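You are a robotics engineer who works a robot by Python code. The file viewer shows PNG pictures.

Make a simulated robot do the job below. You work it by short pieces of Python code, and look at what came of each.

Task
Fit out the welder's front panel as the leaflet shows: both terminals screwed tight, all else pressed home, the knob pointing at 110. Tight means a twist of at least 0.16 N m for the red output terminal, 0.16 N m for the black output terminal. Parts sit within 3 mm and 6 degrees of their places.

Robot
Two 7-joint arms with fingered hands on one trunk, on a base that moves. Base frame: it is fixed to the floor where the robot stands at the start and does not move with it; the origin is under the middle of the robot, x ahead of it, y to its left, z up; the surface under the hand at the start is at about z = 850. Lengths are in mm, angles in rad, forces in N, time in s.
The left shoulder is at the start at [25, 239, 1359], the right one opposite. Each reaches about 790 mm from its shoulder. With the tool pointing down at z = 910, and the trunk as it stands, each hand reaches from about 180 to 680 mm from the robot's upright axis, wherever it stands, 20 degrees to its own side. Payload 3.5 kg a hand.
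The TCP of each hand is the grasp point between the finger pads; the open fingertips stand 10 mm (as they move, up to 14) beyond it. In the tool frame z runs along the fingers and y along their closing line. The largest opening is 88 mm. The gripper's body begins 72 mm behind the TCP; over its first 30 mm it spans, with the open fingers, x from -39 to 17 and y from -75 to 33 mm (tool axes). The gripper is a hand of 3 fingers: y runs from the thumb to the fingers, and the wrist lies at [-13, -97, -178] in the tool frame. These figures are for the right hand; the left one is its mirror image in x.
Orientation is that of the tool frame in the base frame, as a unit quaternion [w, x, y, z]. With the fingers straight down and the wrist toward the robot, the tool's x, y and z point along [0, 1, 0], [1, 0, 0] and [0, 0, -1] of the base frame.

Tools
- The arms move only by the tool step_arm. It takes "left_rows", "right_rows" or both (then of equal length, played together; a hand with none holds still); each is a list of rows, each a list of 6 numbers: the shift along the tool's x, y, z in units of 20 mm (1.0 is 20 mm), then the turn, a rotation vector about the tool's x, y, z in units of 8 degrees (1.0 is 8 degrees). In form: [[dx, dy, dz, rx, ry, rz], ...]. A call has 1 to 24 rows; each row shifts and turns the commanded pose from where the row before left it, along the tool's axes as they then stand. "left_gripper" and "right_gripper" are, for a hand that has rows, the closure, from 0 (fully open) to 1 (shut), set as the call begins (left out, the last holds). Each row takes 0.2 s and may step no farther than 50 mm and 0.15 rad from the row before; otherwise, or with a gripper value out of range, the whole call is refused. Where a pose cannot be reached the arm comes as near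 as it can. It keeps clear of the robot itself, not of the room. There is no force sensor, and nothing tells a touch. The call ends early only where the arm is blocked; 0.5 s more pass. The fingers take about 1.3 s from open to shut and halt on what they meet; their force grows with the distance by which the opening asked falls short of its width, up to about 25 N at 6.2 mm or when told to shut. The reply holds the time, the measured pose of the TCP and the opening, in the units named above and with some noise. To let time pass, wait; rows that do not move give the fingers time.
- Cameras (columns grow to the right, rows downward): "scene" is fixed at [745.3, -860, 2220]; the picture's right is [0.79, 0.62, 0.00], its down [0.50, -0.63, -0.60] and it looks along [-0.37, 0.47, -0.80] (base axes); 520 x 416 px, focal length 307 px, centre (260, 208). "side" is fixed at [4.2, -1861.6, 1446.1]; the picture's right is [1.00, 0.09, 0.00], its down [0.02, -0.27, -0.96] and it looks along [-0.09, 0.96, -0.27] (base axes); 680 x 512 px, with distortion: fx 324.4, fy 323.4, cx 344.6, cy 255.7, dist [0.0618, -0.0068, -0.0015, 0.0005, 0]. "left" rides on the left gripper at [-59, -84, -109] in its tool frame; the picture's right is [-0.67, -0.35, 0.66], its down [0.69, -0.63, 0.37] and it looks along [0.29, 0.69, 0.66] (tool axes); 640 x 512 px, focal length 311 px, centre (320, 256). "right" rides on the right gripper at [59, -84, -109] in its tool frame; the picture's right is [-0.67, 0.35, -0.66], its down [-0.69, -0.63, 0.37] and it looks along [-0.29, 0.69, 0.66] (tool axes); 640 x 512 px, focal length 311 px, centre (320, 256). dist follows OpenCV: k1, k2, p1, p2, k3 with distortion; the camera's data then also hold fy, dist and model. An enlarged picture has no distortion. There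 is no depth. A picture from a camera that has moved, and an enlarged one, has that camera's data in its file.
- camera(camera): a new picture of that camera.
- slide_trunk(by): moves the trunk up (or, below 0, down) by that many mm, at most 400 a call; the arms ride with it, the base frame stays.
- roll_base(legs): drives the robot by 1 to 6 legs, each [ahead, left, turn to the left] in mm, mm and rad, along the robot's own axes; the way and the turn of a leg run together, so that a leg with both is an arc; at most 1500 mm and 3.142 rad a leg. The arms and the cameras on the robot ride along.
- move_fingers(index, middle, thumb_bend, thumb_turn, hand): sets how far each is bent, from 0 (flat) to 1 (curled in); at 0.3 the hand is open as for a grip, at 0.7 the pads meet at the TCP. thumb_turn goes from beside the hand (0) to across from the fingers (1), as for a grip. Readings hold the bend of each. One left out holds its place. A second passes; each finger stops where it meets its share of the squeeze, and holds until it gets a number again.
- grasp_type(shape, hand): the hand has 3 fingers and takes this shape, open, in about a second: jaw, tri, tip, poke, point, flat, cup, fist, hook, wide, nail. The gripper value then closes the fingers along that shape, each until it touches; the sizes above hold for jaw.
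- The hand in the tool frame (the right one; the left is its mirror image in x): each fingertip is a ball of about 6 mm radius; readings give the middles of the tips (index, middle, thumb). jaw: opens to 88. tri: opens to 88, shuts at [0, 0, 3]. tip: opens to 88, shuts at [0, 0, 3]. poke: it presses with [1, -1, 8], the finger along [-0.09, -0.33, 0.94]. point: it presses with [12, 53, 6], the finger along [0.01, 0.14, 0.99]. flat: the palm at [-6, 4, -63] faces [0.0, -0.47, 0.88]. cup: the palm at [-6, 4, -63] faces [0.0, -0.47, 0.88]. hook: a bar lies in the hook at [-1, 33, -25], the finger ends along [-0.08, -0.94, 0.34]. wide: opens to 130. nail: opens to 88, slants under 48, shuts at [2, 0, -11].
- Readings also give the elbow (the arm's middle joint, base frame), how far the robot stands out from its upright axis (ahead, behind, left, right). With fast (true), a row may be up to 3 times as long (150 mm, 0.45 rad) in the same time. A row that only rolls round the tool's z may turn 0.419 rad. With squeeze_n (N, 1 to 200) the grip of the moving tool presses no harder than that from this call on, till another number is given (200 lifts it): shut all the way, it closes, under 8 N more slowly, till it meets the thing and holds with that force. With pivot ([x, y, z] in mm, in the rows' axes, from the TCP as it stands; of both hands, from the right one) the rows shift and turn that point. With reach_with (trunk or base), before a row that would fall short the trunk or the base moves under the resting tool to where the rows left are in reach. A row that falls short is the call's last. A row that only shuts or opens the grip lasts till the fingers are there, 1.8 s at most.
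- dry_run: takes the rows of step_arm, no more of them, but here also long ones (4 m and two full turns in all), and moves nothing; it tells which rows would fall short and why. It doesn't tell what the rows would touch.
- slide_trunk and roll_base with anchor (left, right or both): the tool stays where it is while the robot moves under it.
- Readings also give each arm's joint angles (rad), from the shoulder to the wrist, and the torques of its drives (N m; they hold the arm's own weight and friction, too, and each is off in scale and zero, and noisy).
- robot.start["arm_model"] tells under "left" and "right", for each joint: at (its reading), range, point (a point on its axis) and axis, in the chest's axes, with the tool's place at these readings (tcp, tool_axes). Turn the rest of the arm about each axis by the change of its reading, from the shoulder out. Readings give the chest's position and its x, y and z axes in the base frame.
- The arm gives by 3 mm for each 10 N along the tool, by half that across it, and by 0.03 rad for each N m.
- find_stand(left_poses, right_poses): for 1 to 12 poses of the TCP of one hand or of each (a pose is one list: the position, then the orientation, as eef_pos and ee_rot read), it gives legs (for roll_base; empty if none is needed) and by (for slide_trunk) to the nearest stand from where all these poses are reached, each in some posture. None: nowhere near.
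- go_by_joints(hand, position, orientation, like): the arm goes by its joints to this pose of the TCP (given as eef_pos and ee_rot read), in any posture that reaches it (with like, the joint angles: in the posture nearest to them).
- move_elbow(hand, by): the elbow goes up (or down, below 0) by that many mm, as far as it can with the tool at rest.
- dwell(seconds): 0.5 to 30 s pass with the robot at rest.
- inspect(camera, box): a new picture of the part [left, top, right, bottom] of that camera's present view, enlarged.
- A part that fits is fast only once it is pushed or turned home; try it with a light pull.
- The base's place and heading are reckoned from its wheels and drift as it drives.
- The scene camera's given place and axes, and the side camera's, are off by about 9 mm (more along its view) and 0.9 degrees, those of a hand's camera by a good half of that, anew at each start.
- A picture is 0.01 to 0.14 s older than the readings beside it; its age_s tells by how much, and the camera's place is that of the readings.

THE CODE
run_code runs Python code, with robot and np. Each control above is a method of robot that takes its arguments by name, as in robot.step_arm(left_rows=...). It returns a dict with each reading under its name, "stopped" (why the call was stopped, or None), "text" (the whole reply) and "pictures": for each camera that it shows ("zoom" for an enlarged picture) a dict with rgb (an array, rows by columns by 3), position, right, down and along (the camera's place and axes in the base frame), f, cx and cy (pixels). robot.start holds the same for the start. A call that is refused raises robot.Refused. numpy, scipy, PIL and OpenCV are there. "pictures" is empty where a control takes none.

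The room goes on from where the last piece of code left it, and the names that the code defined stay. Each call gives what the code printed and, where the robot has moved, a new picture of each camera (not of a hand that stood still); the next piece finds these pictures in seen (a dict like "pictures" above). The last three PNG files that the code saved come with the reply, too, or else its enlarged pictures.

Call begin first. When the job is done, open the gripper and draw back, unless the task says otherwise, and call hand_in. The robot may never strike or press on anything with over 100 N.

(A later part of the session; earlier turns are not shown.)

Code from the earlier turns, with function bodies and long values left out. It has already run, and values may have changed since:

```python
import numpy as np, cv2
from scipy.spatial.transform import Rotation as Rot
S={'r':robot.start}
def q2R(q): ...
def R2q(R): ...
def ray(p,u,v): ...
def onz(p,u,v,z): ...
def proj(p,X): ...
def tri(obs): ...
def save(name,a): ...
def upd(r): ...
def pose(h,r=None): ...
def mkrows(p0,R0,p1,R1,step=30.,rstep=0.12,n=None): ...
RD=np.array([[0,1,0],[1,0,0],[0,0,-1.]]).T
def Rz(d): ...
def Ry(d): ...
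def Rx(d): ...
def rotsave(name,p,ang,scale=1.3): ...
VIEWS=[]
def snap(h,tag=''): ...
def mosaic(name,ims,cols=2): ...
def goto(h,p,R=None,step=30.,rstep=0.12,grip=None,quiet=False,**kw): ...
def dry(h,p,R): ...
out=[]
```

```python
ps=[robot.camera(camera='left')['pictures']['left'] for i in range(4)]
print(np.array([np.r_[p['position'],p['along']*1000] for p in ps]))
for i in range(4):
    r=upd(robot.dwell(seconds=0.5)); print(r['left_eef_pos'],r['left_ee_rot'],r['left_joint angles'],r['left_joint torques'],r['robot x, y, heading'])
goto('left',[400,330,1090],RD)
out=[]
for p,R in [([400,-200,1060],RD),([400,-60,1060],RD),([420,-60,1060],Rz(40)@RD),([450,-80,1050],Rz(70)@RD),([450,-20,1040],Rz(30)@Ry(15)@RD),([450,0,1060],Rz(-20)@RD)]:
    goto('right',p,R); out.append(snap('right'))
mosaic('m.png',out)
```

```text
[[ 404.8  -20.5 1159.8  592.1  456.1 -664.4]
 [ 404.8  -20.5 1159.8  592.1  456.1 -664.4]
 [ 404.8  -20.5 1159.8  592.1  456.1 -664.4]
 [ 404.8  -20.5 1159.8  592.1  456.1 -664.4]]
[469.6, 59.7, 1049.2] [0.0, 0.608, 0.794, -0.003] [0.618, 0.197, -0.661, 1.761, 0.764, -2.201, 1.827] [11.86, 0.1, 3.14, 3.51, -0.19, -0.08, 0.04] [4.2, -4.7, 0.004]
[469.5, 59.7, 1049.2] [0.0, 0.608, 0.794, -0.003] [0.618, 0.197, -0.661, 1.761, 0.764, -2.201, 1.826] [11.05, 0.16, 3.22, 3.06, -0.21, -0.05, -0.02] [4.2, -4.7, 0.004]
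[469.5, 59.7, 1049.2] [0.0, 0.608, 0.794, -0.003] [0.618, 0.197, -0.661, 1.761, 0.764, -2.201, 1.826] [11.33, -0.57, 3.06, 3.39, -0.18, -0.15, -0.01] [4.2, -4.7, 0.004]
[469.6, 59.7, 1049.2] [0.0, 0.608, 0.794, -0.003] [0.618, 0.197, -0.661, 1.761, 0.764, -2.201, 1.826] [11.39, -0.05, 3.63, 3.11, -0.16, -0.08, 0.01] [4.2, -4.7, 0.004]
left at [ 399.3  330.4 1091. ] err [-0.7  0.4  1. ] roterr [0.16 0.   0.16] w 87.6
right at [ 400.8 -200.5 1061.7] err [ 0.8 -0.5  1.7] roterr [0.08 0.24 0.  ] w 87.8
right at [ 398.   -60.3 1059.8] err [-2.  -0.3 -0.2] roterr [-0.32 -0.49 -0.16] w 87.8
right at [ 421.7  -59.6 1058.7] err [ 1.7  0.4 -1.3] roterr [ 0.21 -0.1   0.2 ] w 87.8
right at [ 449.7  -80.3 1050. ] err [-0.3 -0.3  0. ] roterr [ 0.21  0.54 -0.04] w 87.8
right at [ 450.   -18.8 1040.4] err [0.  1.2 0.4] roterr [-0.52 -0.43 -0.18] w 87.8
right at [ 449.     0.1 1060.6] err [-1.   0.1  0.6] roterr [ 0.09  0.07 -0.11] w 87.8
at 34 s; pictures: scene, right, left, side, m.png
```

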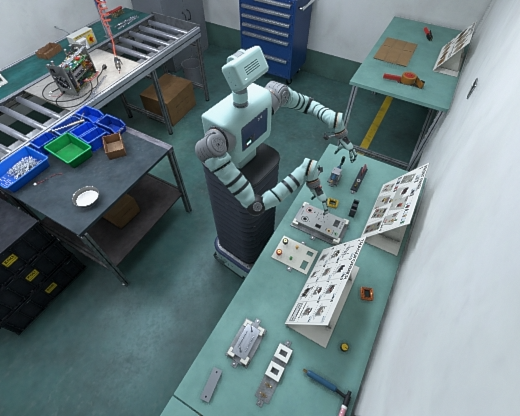

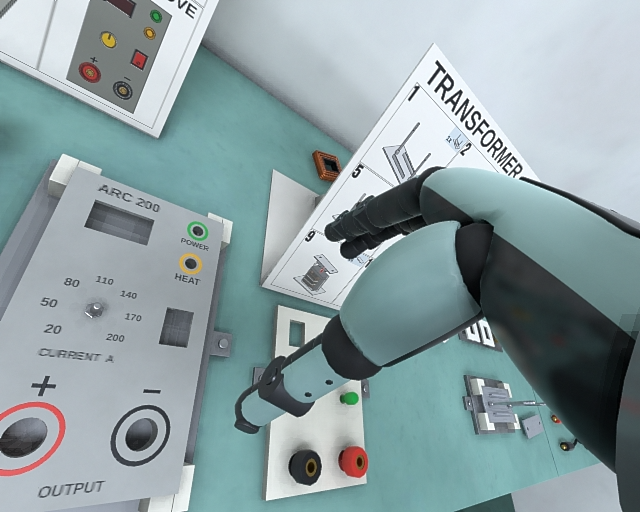

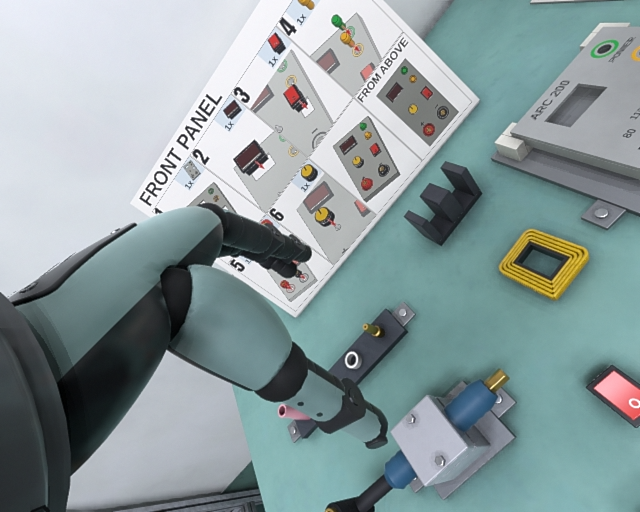

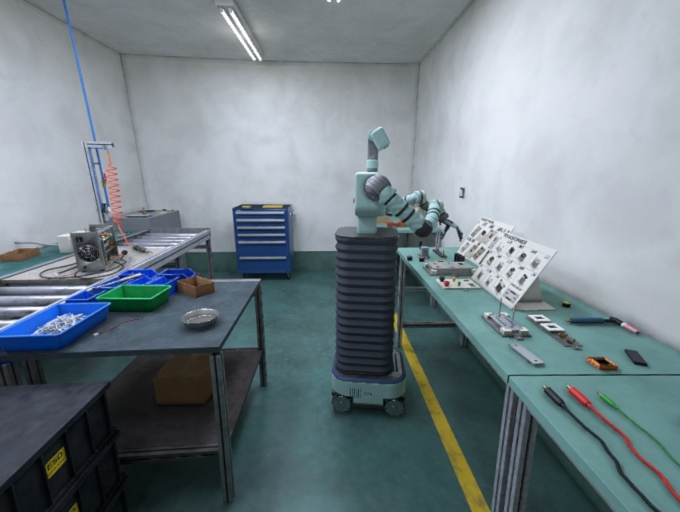

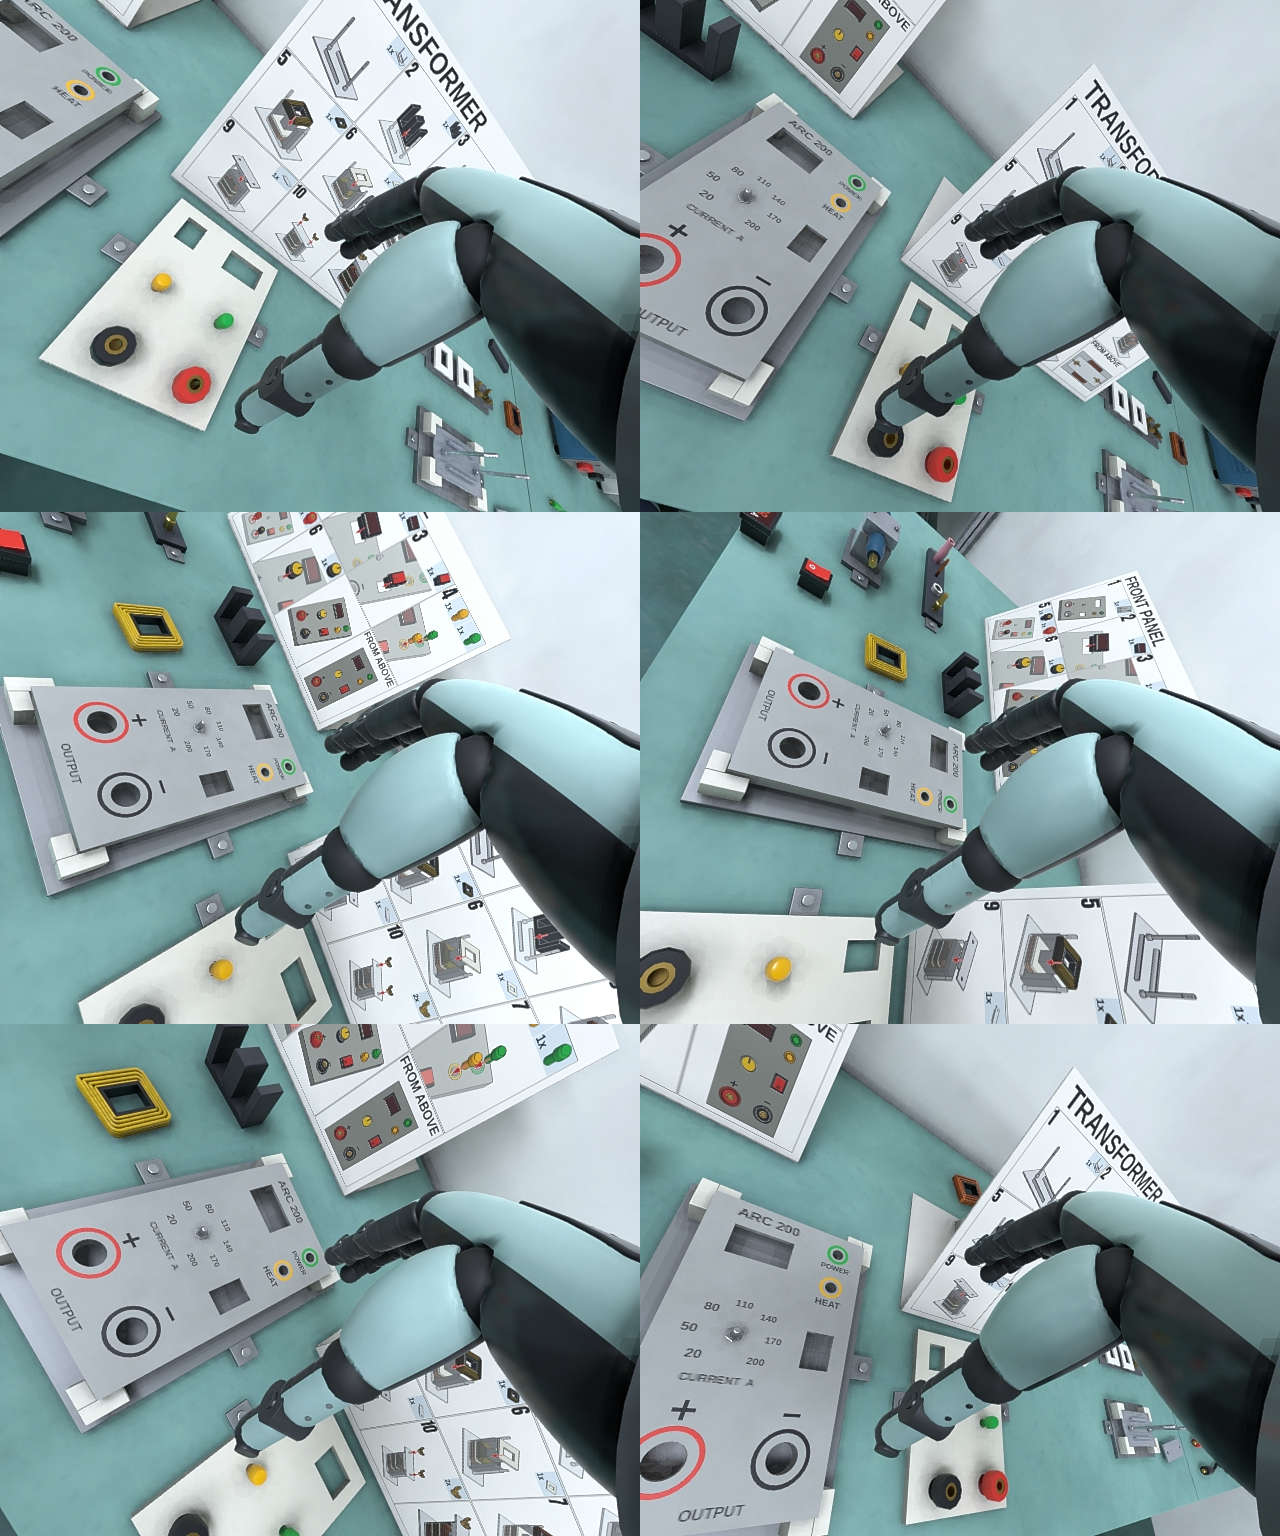

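```python
from scipy.optimize import least_squares
import itertools
def handmask(h):
    m=np.full((512,640),255,np.uint8)
    if h=='left': poly=[(0,285),(130,215),(215,195),(318,245),(305,285),(290,330),(395,400),(395,455),(360,455),(250,410),(160,360),(80,512),(0,512)]
    else: poly=[(640,215),(520,168),(425,160),(318,222),(335,270),(325,320),(225,395),(230,440),(265,440),(380,390),(470,340),(625,512),(640,512)]
    cv2.fillPoly(m,[np.array(poly,np.int32)],0); return m
sift=cv2.SIFT_create(nfeatures=4000,contrastThreshold=0.02)
for v in VIEWS:
    g=cv2.cvtColor(v['rgb'],cv2.COLOR_RGB2GRAY)
    k,d=sift.detectAndCompute(g,handmask(v['hand']))
    v['kp']=np.array([x.pt for x in k]); d=np.sqrt(d/d.sum(1,keepdims=True)); v['des']=d.astype(np.float32)
def camR(p): 
    M=np.array([p['right'],p['down'],p['along']]).T
    U,_,Vt=np.linalg.svd(M); return U@Vt
def rays(p,uv,off=0.25):
    d=np.c_[(uv[:,0]+off-p['cx'])/p['f'],(uv[:,1]+off-p['cy'])/p['f'],np.ones(len(uv))]
    return d/np.linalg.norm(d,axis=1,keepdims=True)
bf=cv2.BFMatcher()
PAIRS=[]
for i,j in itertools.combinations(range(len(VIEWS)),2):
    a,b=VIEWS[i],VIEWS[j]
    ms=[m for m,n in bf.knnMatch(a['des'],b['des'],k=2) if m.distance<0.75*n.distance]
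    if len(ms)<5: continue
    ua=a['kp'][[m.queryIdx for m in ms]]; ub=b['kp'][[m.trainIdx for m in ms]]
    da=rays(a,ua)@camR(a).T; db=rays(b,ub)@camR(b).T
    t=b['position']-a['position']; n=np.cross(da,db); nn=np.linalg.norm(n,axis=1)
    dist=np.abs(n@t)/nn
    sa=np.einsum('ij,ij->i',np.cross(t,db),n)/nn**2
    X=a['position']+da*sa[:,None]
    ok=(dist<12)&(sa>100)&(sa<900)&(X[:,2]>835)&(X[:,2]<1150)
    if ok.sum()>=4: PAIRS.append((i,j,ua[ok],ub[ok]))
print(len(PAIRS),sum(len(p[2]) for p in PAIRS))
NV=len(VIEWS)
def camfix(v,c,e=np.zeros(6)):
    R0=camR(v)
    return v['position']+R0@c[:3]+e[:3], Rot.from_rotvec(e[3:]/1000).as_matrix()@R0@Rot.from_rotvec(c[3:6]/1000).as_matrix()
def res(x,sp=0.5,sr=2.0):
    C={'left':x[:6],'right':x[6:12]}; E=x[12:].reshape(-1,6)
    cams=[camfix(v,C[v['hand']],E[i]) for i,v in enumerate(VIEWS[:NV])]
    out=[]
    for i,j,ua,ub in PAIRS:
        da=rays(VIEWS[i],ua)@cams[i][1].T; db=rays(VIEWS[j],ub)@cams[j][1].T
        t=cams[j][0]-cams[i][0]; t=t/np.linalg.norm(t)
        e=np.cross(da,db)@t/np.sqrt((np.cross(da,t)**2).sum(1)+(np.cross(db,t)**2).sum(1))*311/0.4
        out.append(np.sign(e)*np.sqrt(np.log1p(e**2)))
    out.append((E[:,:3]/sp).ravel()); out.append((E[:,3:]/sr).ravel())
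    out.append(x[:12]/np.array([5,5,5,10,10,10]*2))
    return np.concatenate(out)
sol=least_squares(res,np.zeros(12+6*NV),max_nfev=60)
print(sol.x[:6],sol.x[6:12]); print(sol.x[12:].reshape(-1,6))
cov=np.linalg.inv(sol.jac.T@sol.jac); print(np.sqrt(np.diag(cov))[:12]); print(np.median(np.abs(sol.fun)))
```

```text
87 4385
[ 0.56 -4.28 -5.78  3.41 -2.97 -8.86] [  1.78   5.76   4.88 -12.89  -0.91   0.98]
[[ 0.2  -0.12  0.28  0.   -1.87 -0.42]
 [-0.51 -0.25  0.43  0.   -1.05  1.01]
 [ 0.94  0.37 -0.59  0.28 -0.76  0.52]
 [-0.62  0.27  0.11 -0.66 -0.54  1.27]
 [ 0.68  0.04  0.25  1.78  0.71 -1.22]
 [-0.4  -0.2  -0.46  0.04 -0.74 -0.45]
 [-0.16 -0.36  0.49  1.02  0.66 -0.29]
 [-0.31  0.22 -0.46 -2.07  1.   -0.52]
 [-0.38 -0.1   0.42 -1.57  0.99 -0.39]
 [-0.05 -0.23 -0.38  0.1   0.43  0.7 ]
 [ 0.2  -0.15 -0.5  -0.38  0.07 -0.36]
 [ 0.16  0.05  0.43  0.64  1.16  0.74]
 [-0.15  0.23 -0.04  0.71 -0.01 -0.16]
 [ 0.4   0.24  0.02 -0.62 -0.64 -1.03]]
[0.91 0.6  1.09 1.35 1.31 1.45 0.96 0.57 1.06 1.49 1.39 1.53]
0.3510499724300989
at 34 s; pictures: none, as the robot has not moved
```

```python
CAL={'left':sol.x[:6].copy(),'right':sol.x[6:12].copy()}
EE=sol.x[12:].reshape(-1,6).copy()
def cor(p,h=None,e=np.zeros(6)):
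    h=h or p['hand']
    o,R=camfix(p,CAL[h],e)
    q=dict(p); q.update(position=o,right=R[:,0],down=R[:,1],along=R[:,2],hand=h,cor=True); return q
CV=[cor(v,e=EE[i]) for i,v in enumerate(VIEWS[:NV])]
def ortho(p,x0,x1,y0,y1,z,s=4):
    # picture: up = +x, left = +y
    xs=x1-(np.arange(int((x1-x0)*s))+.5)/s; ys=y1-(np.arange(int((y1-y0)*s))+.5)/s
    X,Y=np.meshgrid(xs,ys,indexing='ij')
    uv=proj(p,np.stack([X,Y,np.full_like(X,z)],-1))-0.5
    return cv2.remap(p['rgb'],uv[...,0].astype(np.float32),uv[...,1].astype(np.float32),cv2.INTER_CUBIC)
def grid(im,x0,x1,y0,y1,s,d=10):
    im=im.copy(); o=im.copy()
    for x in range(int(np.ceil(x0/d))*d,int(x1)+1,d):
        v=int(round((x1-x)*s-.5)); cv2.line(o,(0,v),(im.shape[1],v),(0,255,255),1); cv2.putText(im,str(x),(2,v-2),0,0.4,(255,255,0),1);cv2.putText(o,str(x),(2,v-2),0,0.4,(255,255,0),1)
    for y in range(int(np.ceil(y0/d))*d,int(y1)+1,d):
        u=int(round((y1-y)*s-.5)); cv2.line(o,(u,0),(u,im.shape[0]),(0,255,255),1); cv2.putText(im,str(y),(u+2,12),0,0.4,(255,255,0),1);cv2.putText(o,str(y),(u+2,12),0,0.4,(255,255,0),1)
    return cv2.addWeighted(im,0.7,o,0.3,0)
def zoom(h,box):
    p=dict(robot.inspect(camera=h,box=[int(b) for b in box])['pictures']['zoom']); p['hand']=h
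    return cor(p) if h in CAL else p
def circ(im,p,X,rad,col=(255,0,0)):
    uv=proj(p,X); d=np.linalg.norm(np.array(X)-p['position'])
    cv2.circle(im,(int((uv[0]-.5)*16),int((uv[1]-.5)*16)),int(rad/d*p['f']*16),col,1,cv2.LINE_AA,4)
ims=[]
for h,box in [('left',[250,220,450,460]),('right',[190,200,390,440])]:
    z=zoom(h,box); t,R=pose(h); im=z['rgb'].copy()
    for tip in S['r'][h+'_fingertips']: circ(im,z,t+R@np.array(tip),6)
    ims.append(cv2.resize(im,None,fx=1.5,fy=1.5,interpolation=cv2.INTER_CUBIC))
mosaic('a.png',ims)
# plane height
P=[]
for i,j,ua,ub in PAIRS:
    for a,b in zip(ua,ub):
        X,e=tri([(CV[i],*(a+.25)),(CV[j],*(b+.25))])
        if max(e)<0.3 and 320<X[0]<560 and -20<X[1]<110 and np.linalg.norm(CV[i]['position']-CV[j]['position'])>60: P.append(X)
P=np.array(P); print(len(P),np.percentile(P[:,2],[10,25,50,75,90]))
zp=np.median(P[:,2])
mosaic('b.png',[grid(ortho(CV[i],310,580,-40,130,zp,3),310,580,-40,130,3) for i in (6,10,12)],3)
```

```text
642 [888.77 890.52 891.06 891.49 892.33]
at 34 s; pictures: a.png, b.png
```

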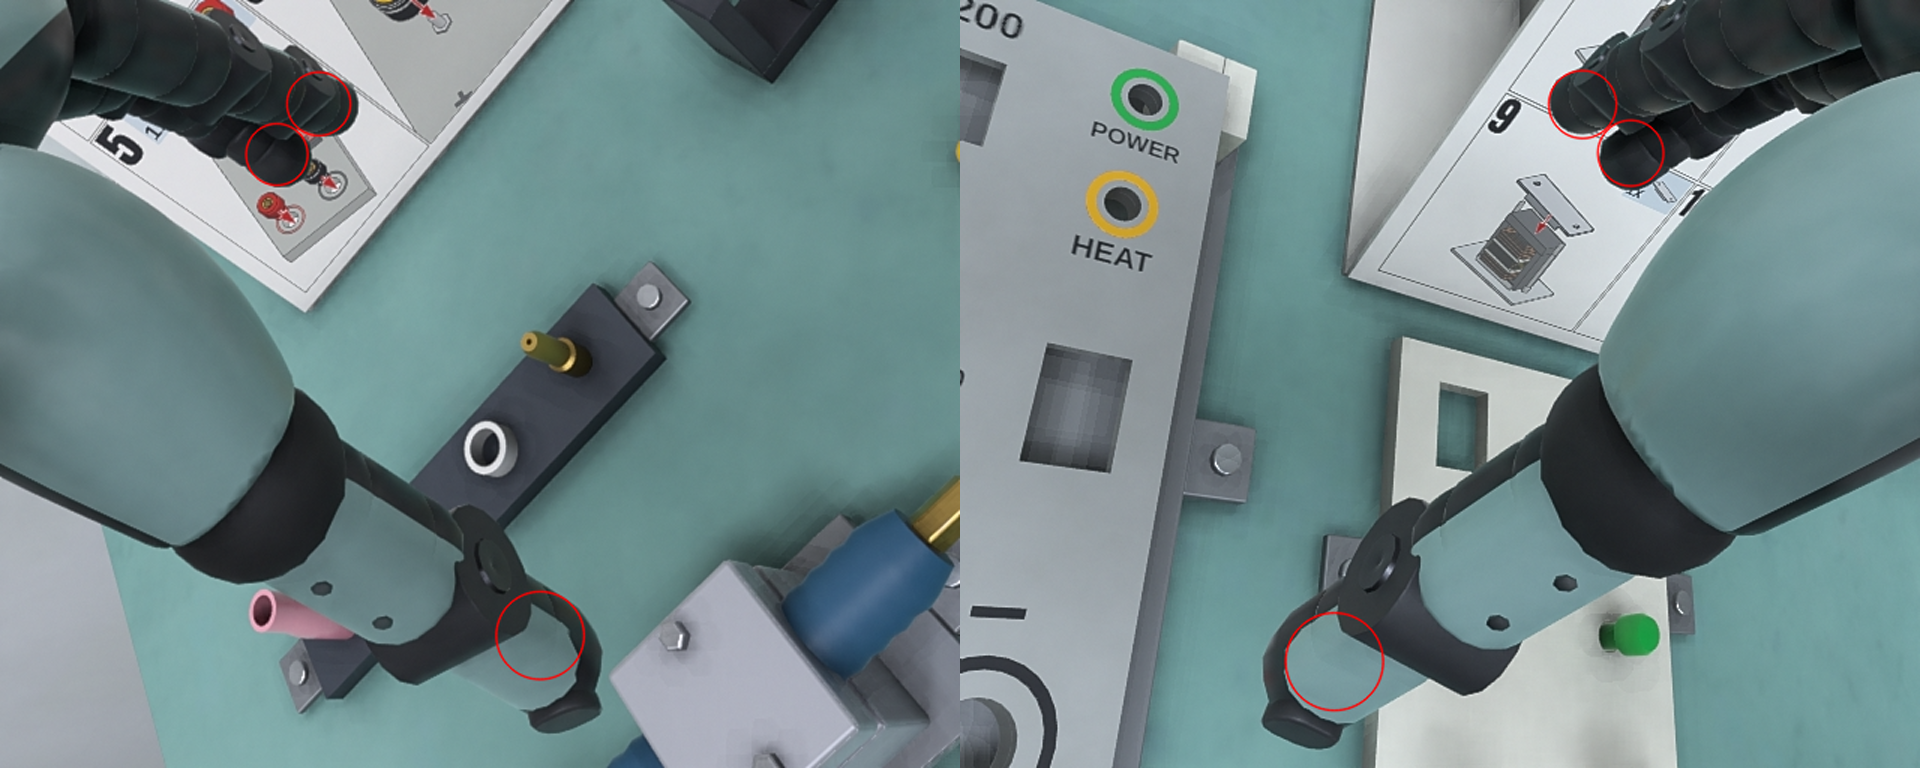

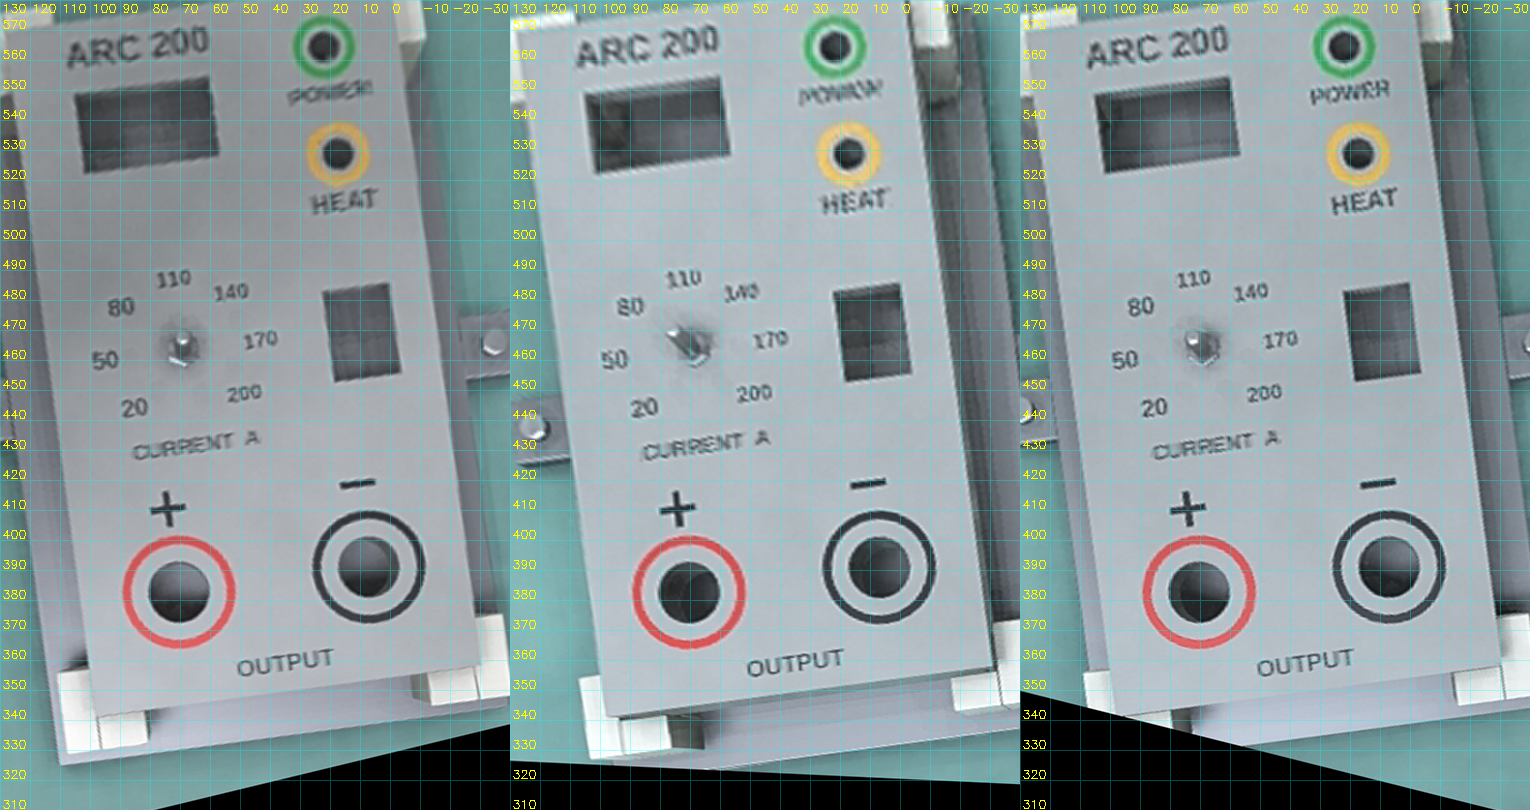

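```python
goto('right',[400,-200,1060],RD)
out=[]
def zz(h,X,half=50):
    p=cor(snap(h)); uv=proj(p,X)
    u=np.clip(uv[0],half*1.25,640-half*1.25); v=np.clip(uv[1],half,512-half)
    return zoom(h,[u-half*1.25,v-half,u+half*1.25,v+half])
DZ=[];SZ=[]
for p,R in [([320,290,1020],RD),([300,310,1010],Rz(-40)@RD),([330,260,1010],Rz(25)@RD)]:
    goto('left',p,R); DZ.append(zz('left',[300,298,870],65)); SZ.append(zz('left',[350,245,870],50))
mosaic('a.png',DZ+SZ,3)
```

```text
right at [ 403.6 -201.1 1059.8] err [ 3.6 -1.1 -0.2] roterr [0.   0.   0.16] w 87.8
left at [ 318.7  289.2 1018.2] err [-1.3 -0.8 -1.8] roterr [ 0.08 -0.08  0.16] w 87.6
left at [ 301.7  311.4 1011.1] err [1.7 1.4 1.1] roterr [-0.36 -0.04 -0.1 ] w 87.6
left at [ 329.4  258.6 1010.1] err [-0.6 -1.4  0.1] roterr [ 0.03  0.25 -0.09] w 87.6
at 42 s; pictures: scene, right, left, side, a.png
```

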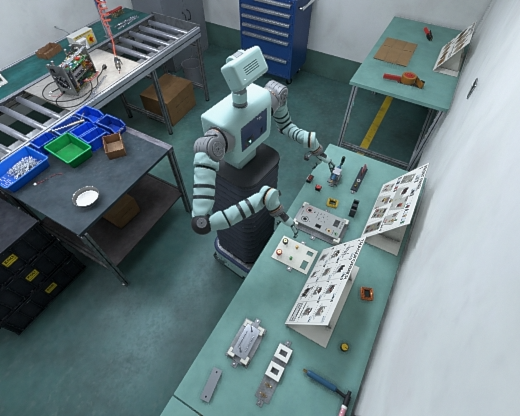

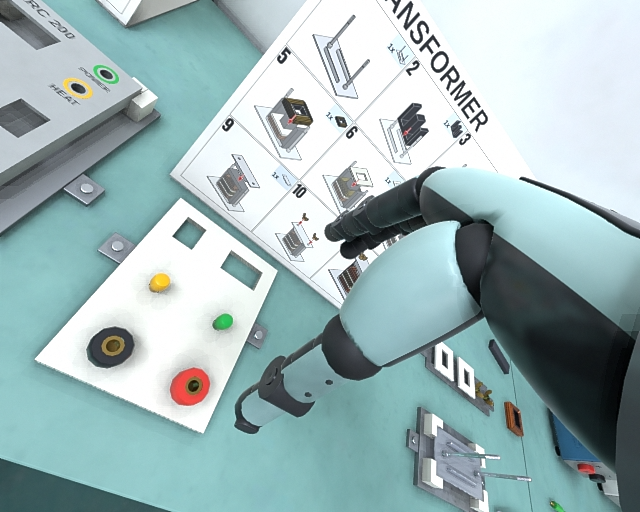

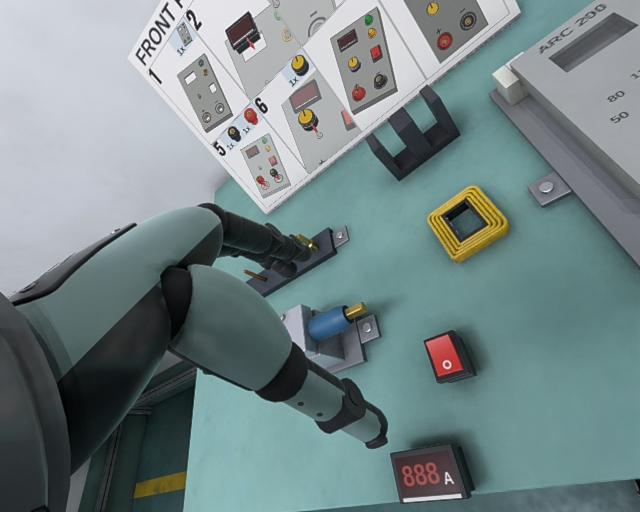

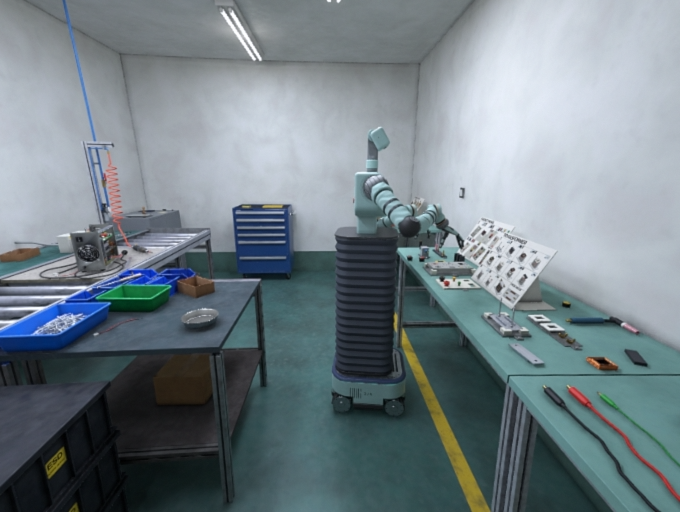

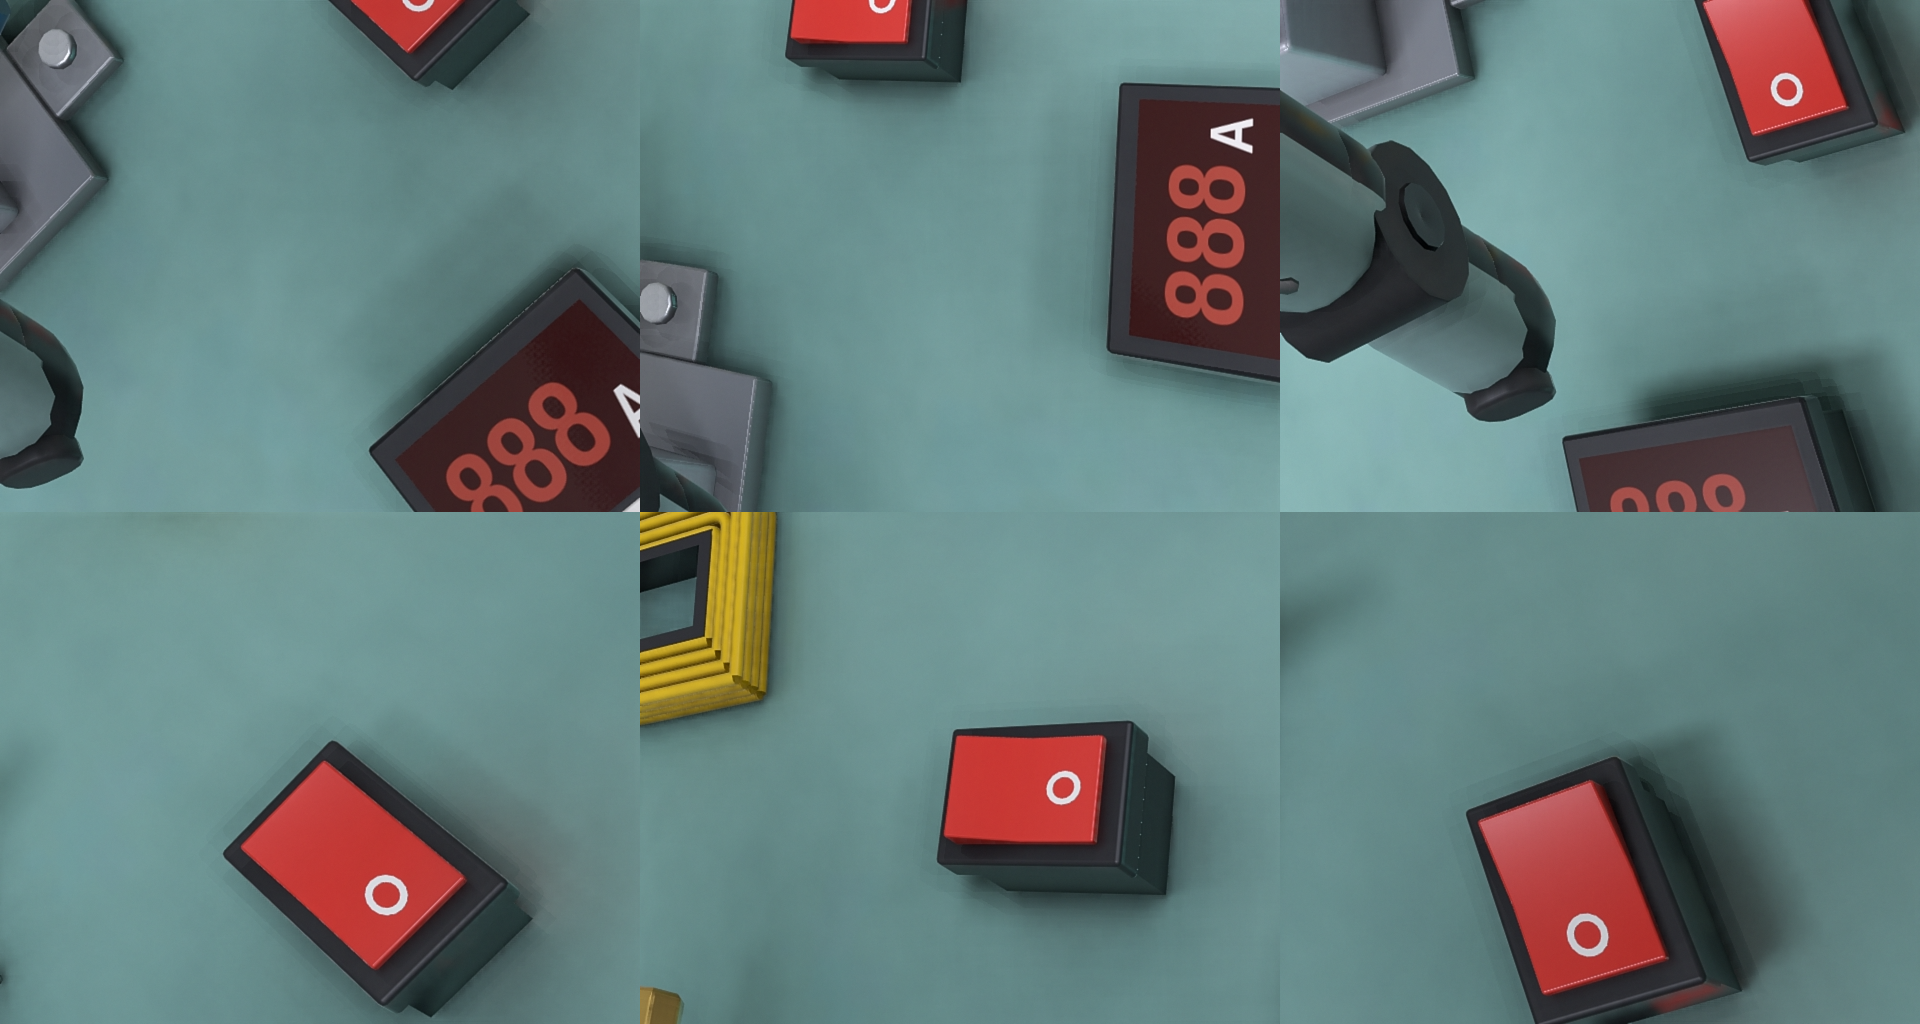

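```python
def T(Z,pts,name=''):
    X,e=tri([(z,*p) for z,p in zip(Z,pts) if p is not None]); print(name,X,np.round(e,2)); return X
T(DZ,[(577,269),(481,84),(532,397)],'dA');T(DZ,[(370,451),(468,350),(283,438)],'dB')
T(SZ,[(333,229),(315,218),(337,246)],'s1');T(SZ,[(223,342),(298,349),(187,301)],'s2');T(SZ,[(384,492),(480,351),None],'s3');T(SZ,[(506,372),(492,210),(423,466)],'s4')
T(SZ,[(386,383),(423,276),(307,423)],'O')
T(SZ,[(532,406),(535,264),(461,477)],'foot4');T(SZ,[(431,505),(526,382),None],'foot3')
T(SZ,[(466,367),(465,225),(389,445)],'red4');T(SZ,[(325,249),(317,224),(312,269)],'red1')
goto('left',[300,290,1010],RD)
d1=zz('left',[265,300,870],60)
goto('left',[330,400,1060],RD)
goto('right',[330,50,980],Rz(65)@RD)
d2=zz('right',[265,300,870],35); s2=zz('right',[345,240,870],35)
mosaic('a.png',[d1,d2,s2],3)
```

```text
dA [274.62 259.39 875.38] [0.85 0.34 0.57]
dB [268.53 308.32 877.1 ] [0.38 0.28 0.3 ]
s1 [348.91 239.97 878.1 ] [0.43 0.23 0.21]
s2 [345.62 264.68 878.21] [0.52 0.26 0.28]
s3 [312.76 260.32 878.6 ] [0.31 0.31]
s4 [316.55 235.82 877.79] [0.33 0.46 0.28]
O [324.26 249.39 880.71] [0.33 0.25 0.12]
foot4 [318.03 237.5  854.48] [0.3  0.44 0.24]
foot3 [314.59 259.13 855.47] [0.29 0.29]
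red4 [319.82 239.31 879.21] [0.41 0.36 0.18]
red1 [344.89 242.69 883.31] [0.33 0.18 0.16]
left at [ 298.6  290.9 1010.7] err [-1.4  0.9  0.7] roterr [ 0.16 -0.16  0.16] w 87.6
left at [ 331.2  400.3 1059.3] err [ 1.2  0.3 -0.7] roterr [-0.08 -0.08  0.08] w 87.6
right at [328.1  49.5 981.4] err [-1.9 -0.5  1.4] roterr [0.1  0.45 0.29] w 87.8
at 47 s; pictures: scene, right, left, side, a.png
```

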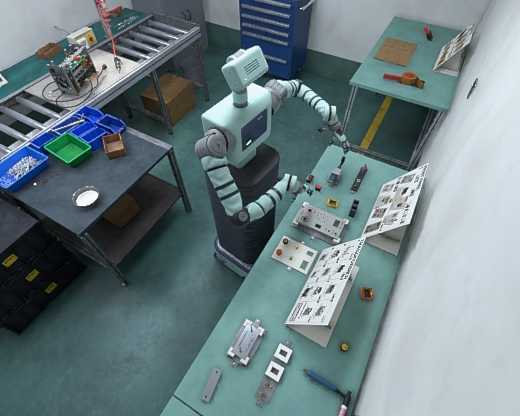

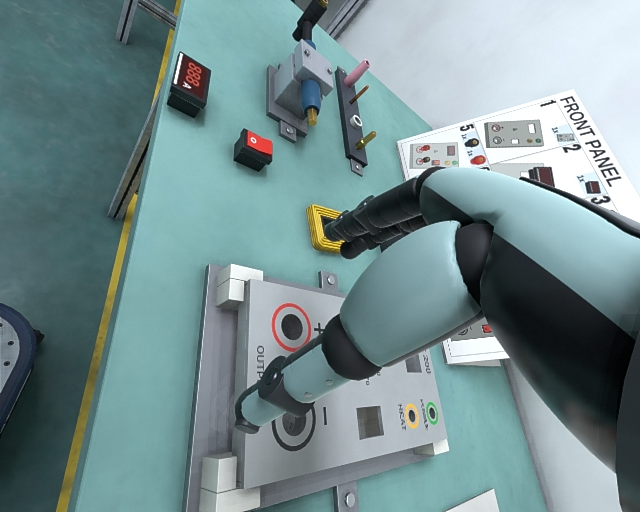

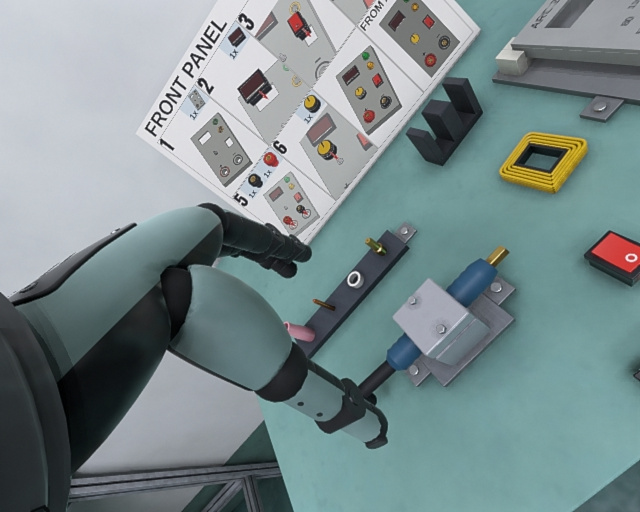

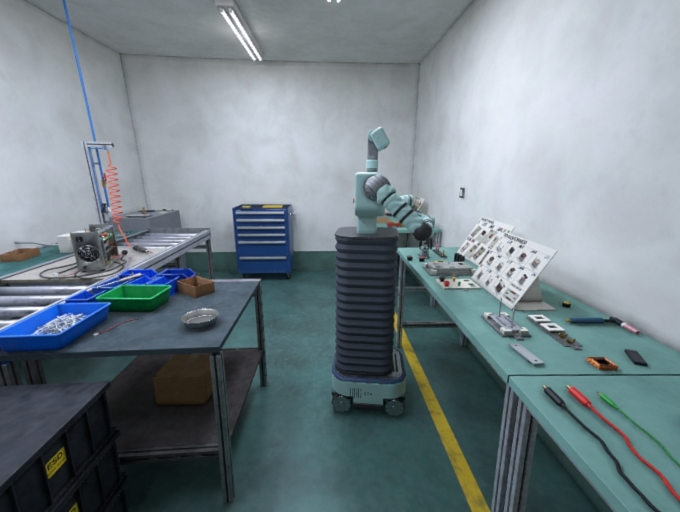

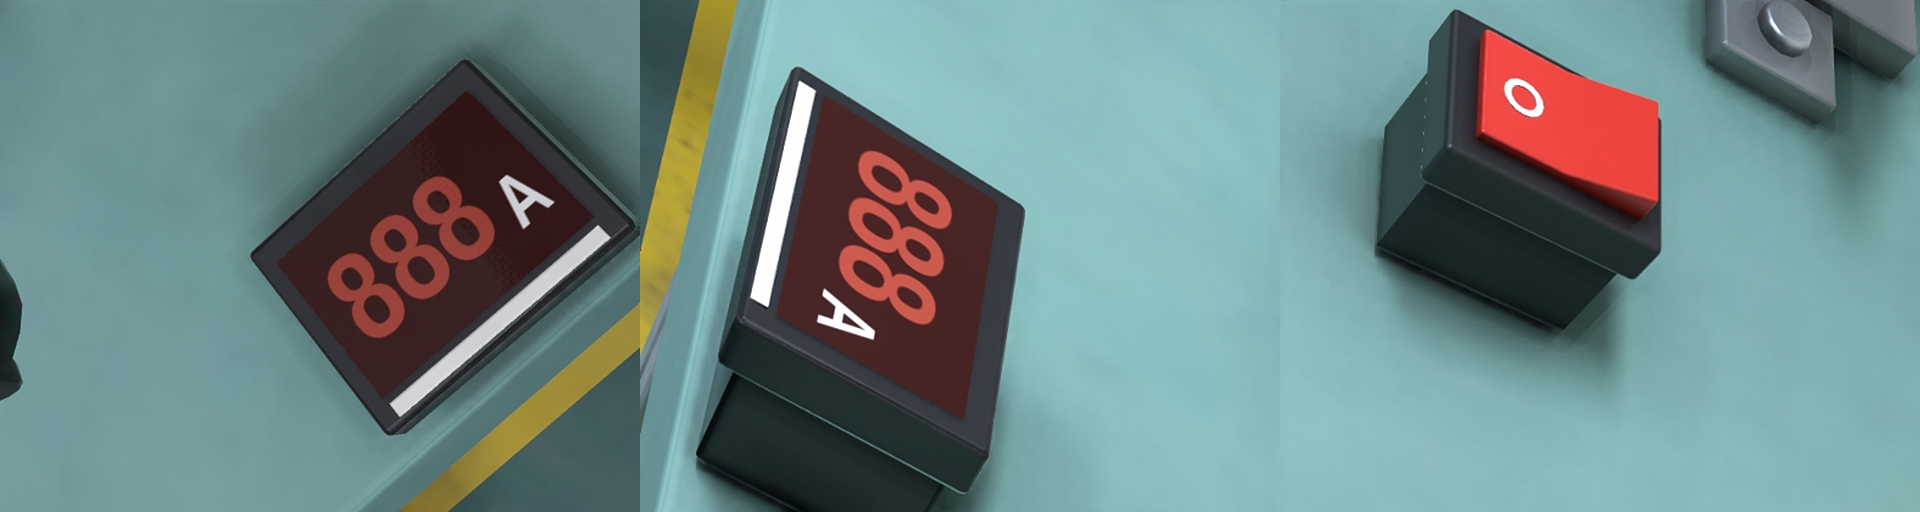

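```python
def vert(p,u,v,xy):
    o,d=ray(p,u,v); t=((np.array(xy[:2])-o[:2])@d[:2])/(d[:2]@d[:2]); return o+t*d
A=T([d1,d2]+DZ,[(466,60),(348,455),(577,269),(481,84),(532,397)],'A');B=T([d1,d2]+DZ,[(251,256),(384,206),(370,451),(468,350),(283,438)],'B')
C=T([d1,d2],[(388,433),(157,68)],'C');D=T([d1,d2],[(634,225),(101,318)],'D')
print('centre',(A+B+C+D)/4, np.linalg.norm(A-B),np.linalg.norm(A-D), np.degrees(np.arctan2(-(B-A+C-D)[0],(B-A+C-D)[1])),np.degrees(np.arctan2((A-D+B-C)[1],(A-D+B-C)[0])))
print('flange bottom',vert(d2,80,360,D),vert(d2,326,493,A),'foot',onz(d2,57,457,853))
s1=T(SZ+[s2],[(333,229),(315,218),(337,246),(381,249)],'s1');s_2=T(SZ,[(223,342),(298,349),(187,301)],'s2');s3=T(SZ+[s2],[(384,492),(480,351),None,(176,10)],'s3');s4=T(SZ+[s2],[(506,372),(492,210),(423,466),(170,146)],'s4')
print('centre',(s1+s_2+s3+s4)/4,np.linalg.norm(s1-s_2),np.linalg.norm(s1-s4),np.degrees(np.arctan2((s1-s4+s_2-s3)[1],(s1-s4+s_2-s3)[0])))
print(vert(s2,142,180,s4),vert(s2,353,279,s1))
T(SZ+[s2],[(532,406),(535,264),(461,477),(96,249)],'foot4'); print(onz(s2,283,329,854))
# fine panel measure: mean ortho
ims=[ortho(CV[i],350,590,-20,120,891,6).astype(float) for i in (4,6,7,10,12,13)]
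def cen(im,x,y,mask,half,x1=590,y1=120,s=6):
    v0=int((x1-x-half)*s);u0=int((y1-y-half)*s); sub=im[v0:v0+2*half*s,u0:u0+2*half*s]
    m=mask(sub).astype(np.uint8); m=cv2.morphologyEx(m,cv2.MORPH_CLOSE,np.ones((3,3)))
    cs,_=cv2.findContours(m,cv2.RETR_EXTERNAL,cv2.CHAIN_APPROX_NONE)
    if not cs: return None
    c=max(cs,key=cv2.contourArea)
    if len(c)<10: return None
    (u,v),(a,b),_=cv2.fitEllipse(cv2.convexHull(c)); return np.array([x1-(v0+v+.5)/s,y1-(u0+u+.5)/s,a/s,b/s])
for n,x,y,mk,hf in [('red',383,70,lambda a:a[...,0]-a[...,1]>45,21),('blk',391,7,lambda a:a.mean(-1)<105,21),('yel',529,17,lambda a:a[...,0]-a[...,2]>45,13),('grn',564,22,lambda a:a[...,1]-a[...,0]>40,13)]:
    print(n); print(np.array([c for c in [cen(im,x,y,mk,hf) for im in ims] if c is not None]))
med=np.median(ims,0).astype(np.uint8); save('a.png',grid(med,350,590,-20,120,6))
```

```text
A [274.61 259.48 876.64] [0.62 0.31 0.66 0.3  1.09]
B [268.7  308.31 877.08] [0.51 0.08 0.49 0.37 0.14]
C [239.42 304.74 876.65] [0.37 0.37]
D [245.14 256.25 876.99] [0.32 0.32]
centre [256.97 282.19 876.84] 49.18065385805684 29.646767009869354 6.814328174058304 6.607141112553424
flange bottom [244.65 256.25 869.78] [274.69 259.48 869.93] foot [246.68 257.93 853.  ]
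s1 [349.44 239.92 877.21] [0.48 0.41 0.37 0.43]
s2 [345.62 264.68 878.21] [0.52 0.26 0.28]
s3 [313.63 260.19 876.86] [0.49 0.51 0.35]
s4 [316.94 235.76 876.98] [0.41 0.61 0.26 0.44]
centre [331.41 250.14 877.31] 25.077852869715844 32.76111844014696 7.638602319093922
[317.32 235.65 869.13] [349.92 239.71 869.66]
foot4 [318.63 237.4  852.57] [0.47 0.71 0.6  0.51]
[347.64 239.95 854.  ]
red
[[382.47  70.28  38.36  38.42]
 [382.55  70.32  38.16  38.26]
 [383.21  70.32  36.32  37.92]
 [382.48  70.39  38.23  38.5 ]
 [382.55  70.34  38.03  38.19]
 [382.65  69.89  37.04  38.06]]
blk
[[390.94   7.01  37.24  37.28]
 [391.     6.97  37.29  37.31]
 [390.95   6.88  37.52  37.62]
 [390.86   6.87  37.4   37.49]
 [391.     6.92  37.38  37.48]
 [390.96   6.88  37.43  37.53]]
yel
[[528.65  17.32  21.11  21.79]
 [528.7   17.24  21.41  21.6 ]
 [528.69  17.05  21.31  21.59]
 [528.65  17.01  21.66  21.92]
 [528.75  17.15  21.61  21.71]
 [528.71  17.24  21.3   21.67]]
grn
[[564.32  21.95  20.4   21.  ]
 [564.31  21.99  21.03  21.23]
 [564.35  21.79  21.14  21.4 ]
 [564.35  21.81  21.92  22.28]
 [564.38  21.98  21.64  21.88]
 [564.32  21.97  21.6   21.99]]
at 47 s; pictures: a.png
```

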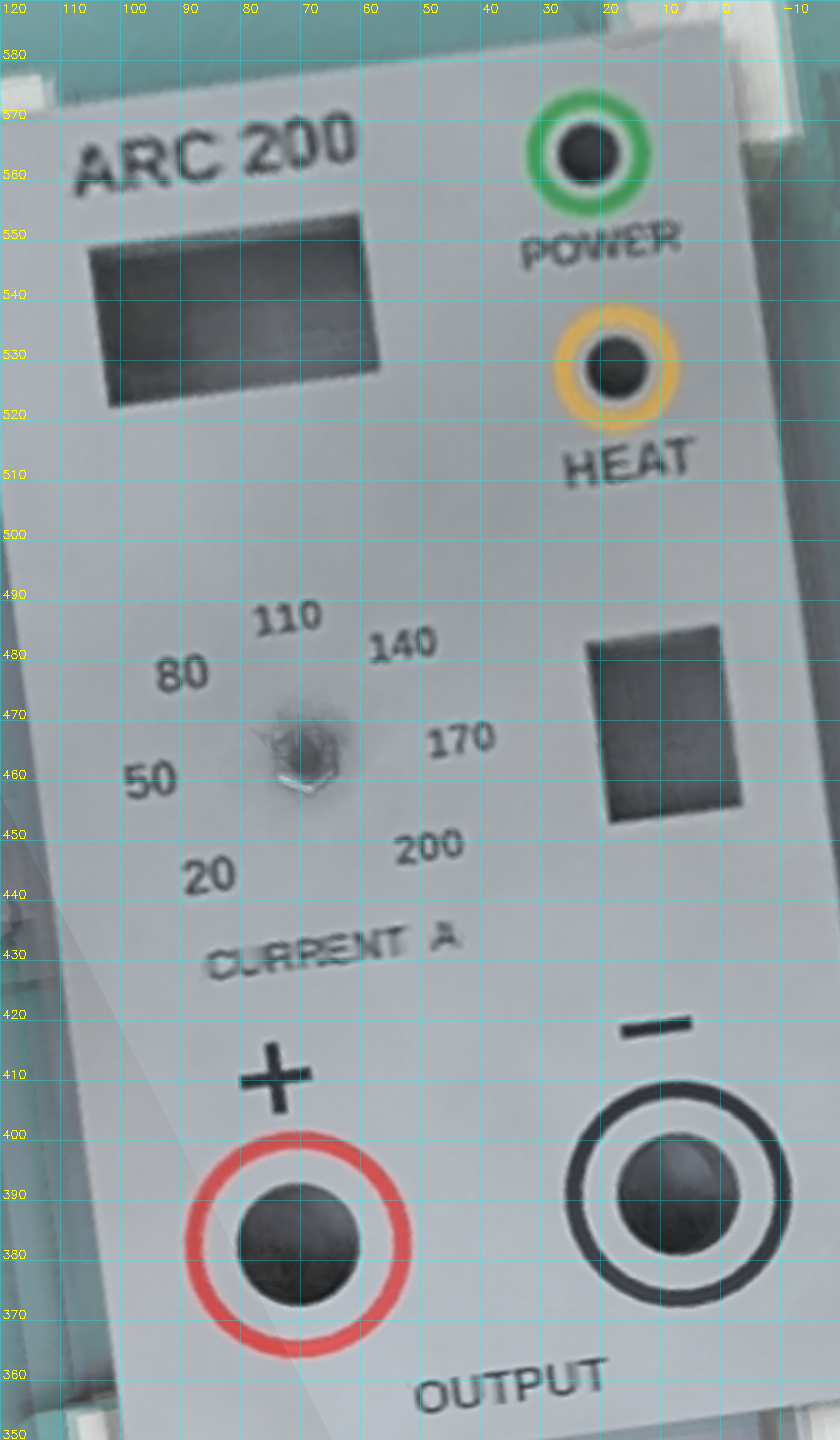

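```python
PH=7.6; ZP=891.0
HOLE=dict(disp=np.array([538.2,80.85]),sw=np.array([469.2,9.2]),red=np.array([382.52,70.33]),blk=np.array([390.95,6.92]),yel=np.array([528.7,17.17]),grn=np.array([564.34,21.92]),shaft=np.array([463.8,69.0]))
def fine(h,p,R=None,tol=0.3,n=3,**kw):
    if R is None: R=pose(h)[1]
    goto(h,p,R,quiet=True,**kw)
    for i in range(n):
        p2,R2=pose(h)
        if S['r'].get('stopped') or np.linalg.norm(p2-p)>6: break
        if np.linalg.norm(p2-p)<tol and np.linalg.norm(Rot.from_matrix(R2@R.T).as_rotvec())<0.004: break
        goto(h,p,R,quiet=True)
    p2,R2=pose(h)
    print(h,'at',p2,'err',p2-np.array(p),'roterr',np.rad2deg(Rot.from_matrix(R2@R.T).as_rotvec()),'w',S['r'][h+'_width'])
def grip(h,g,n=1,**kw):
    r=upd(robot.step_arm(**{h+'_rows':[[0]*6]*n,h+'_gripper':g},**kw))
    print('grip',g,'w',r[h+'_width'],r[h+'_fingertips'],r[h+'_bend'],r[h+'_eef_pos']); return r
goto('left',[270,300,960],Rz(6.7)@RD)
fine('left',[257,282.2,930],Rz(6.7)@RD)
for g in (0.3,0.45,0.6,0.66,0.8): grip('left',g)
grip('left',0.45)
a=zz('right',[257,282,905],55)
save('a.png',a['rgb'])
```

```text
left at [270.9 300.4 957.8] err [ 0.9  0.4 -2.2] roterr [-0.16 -0.01 -0.21] w 87.6
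left at [257.6 282.2 930.9] err [0.6 0.  0.9] roterr [ 0.32  0.02 -0.05] w 87.6
grip 0.3 w 61.8 [[-4.7, 36.3, 3.2], [8.9, 36.3, 2.8], [-0.1, -36.9, 3.2]] [0.42, 0.42, 0.41, 0.99] [257.6, 282.3, 931.0]
grip 0.45 w 48.0 [[-5.3, 30.6, 2.9], [8.9, 29.8, 3.1], [-0.1, -29.9, 3.6]] [0.48, 0.48, 0.48, 1.0] [257.6, 282.3, 930.9]
grip 0.6 w 34.5 [[-4.8, 24.0, 3.4], [9.5, 22.9, 3.0], [0.5, -23.2, 1.6]] [0.55, 0.54, 0.55, 1.0] [257.6, 282.3, 931.0]
grip 0.66 w 29.2 [[-4.8, 20.9, 3.2], [9.3, 20.6, 3.1], [0.0, -21.0, 2.3]] [0.56, 0.56, 0.56, 1.0] [257.6, 282.3, 930.9]
grip 0.8 w 16.9 [[-4.6, 14.1, 2.6], [9.0, 13.7, 2.8], [0.0, -13.8, 1.8]] [0.63, 0.63, 0.63, 1.0] [257.6, 282.3, 930.9]
grip 0.45 w 47.2 [[-5.0, 30.4, 3.1], [8.7, 30.1, 3.2], [0.8, -31.1, 2.2]] [0.48, 0.48, 0.49, 1.0] [257.6, 282.3, 930.9]
at 59 s; pictures: scene, left, side, a.png
```

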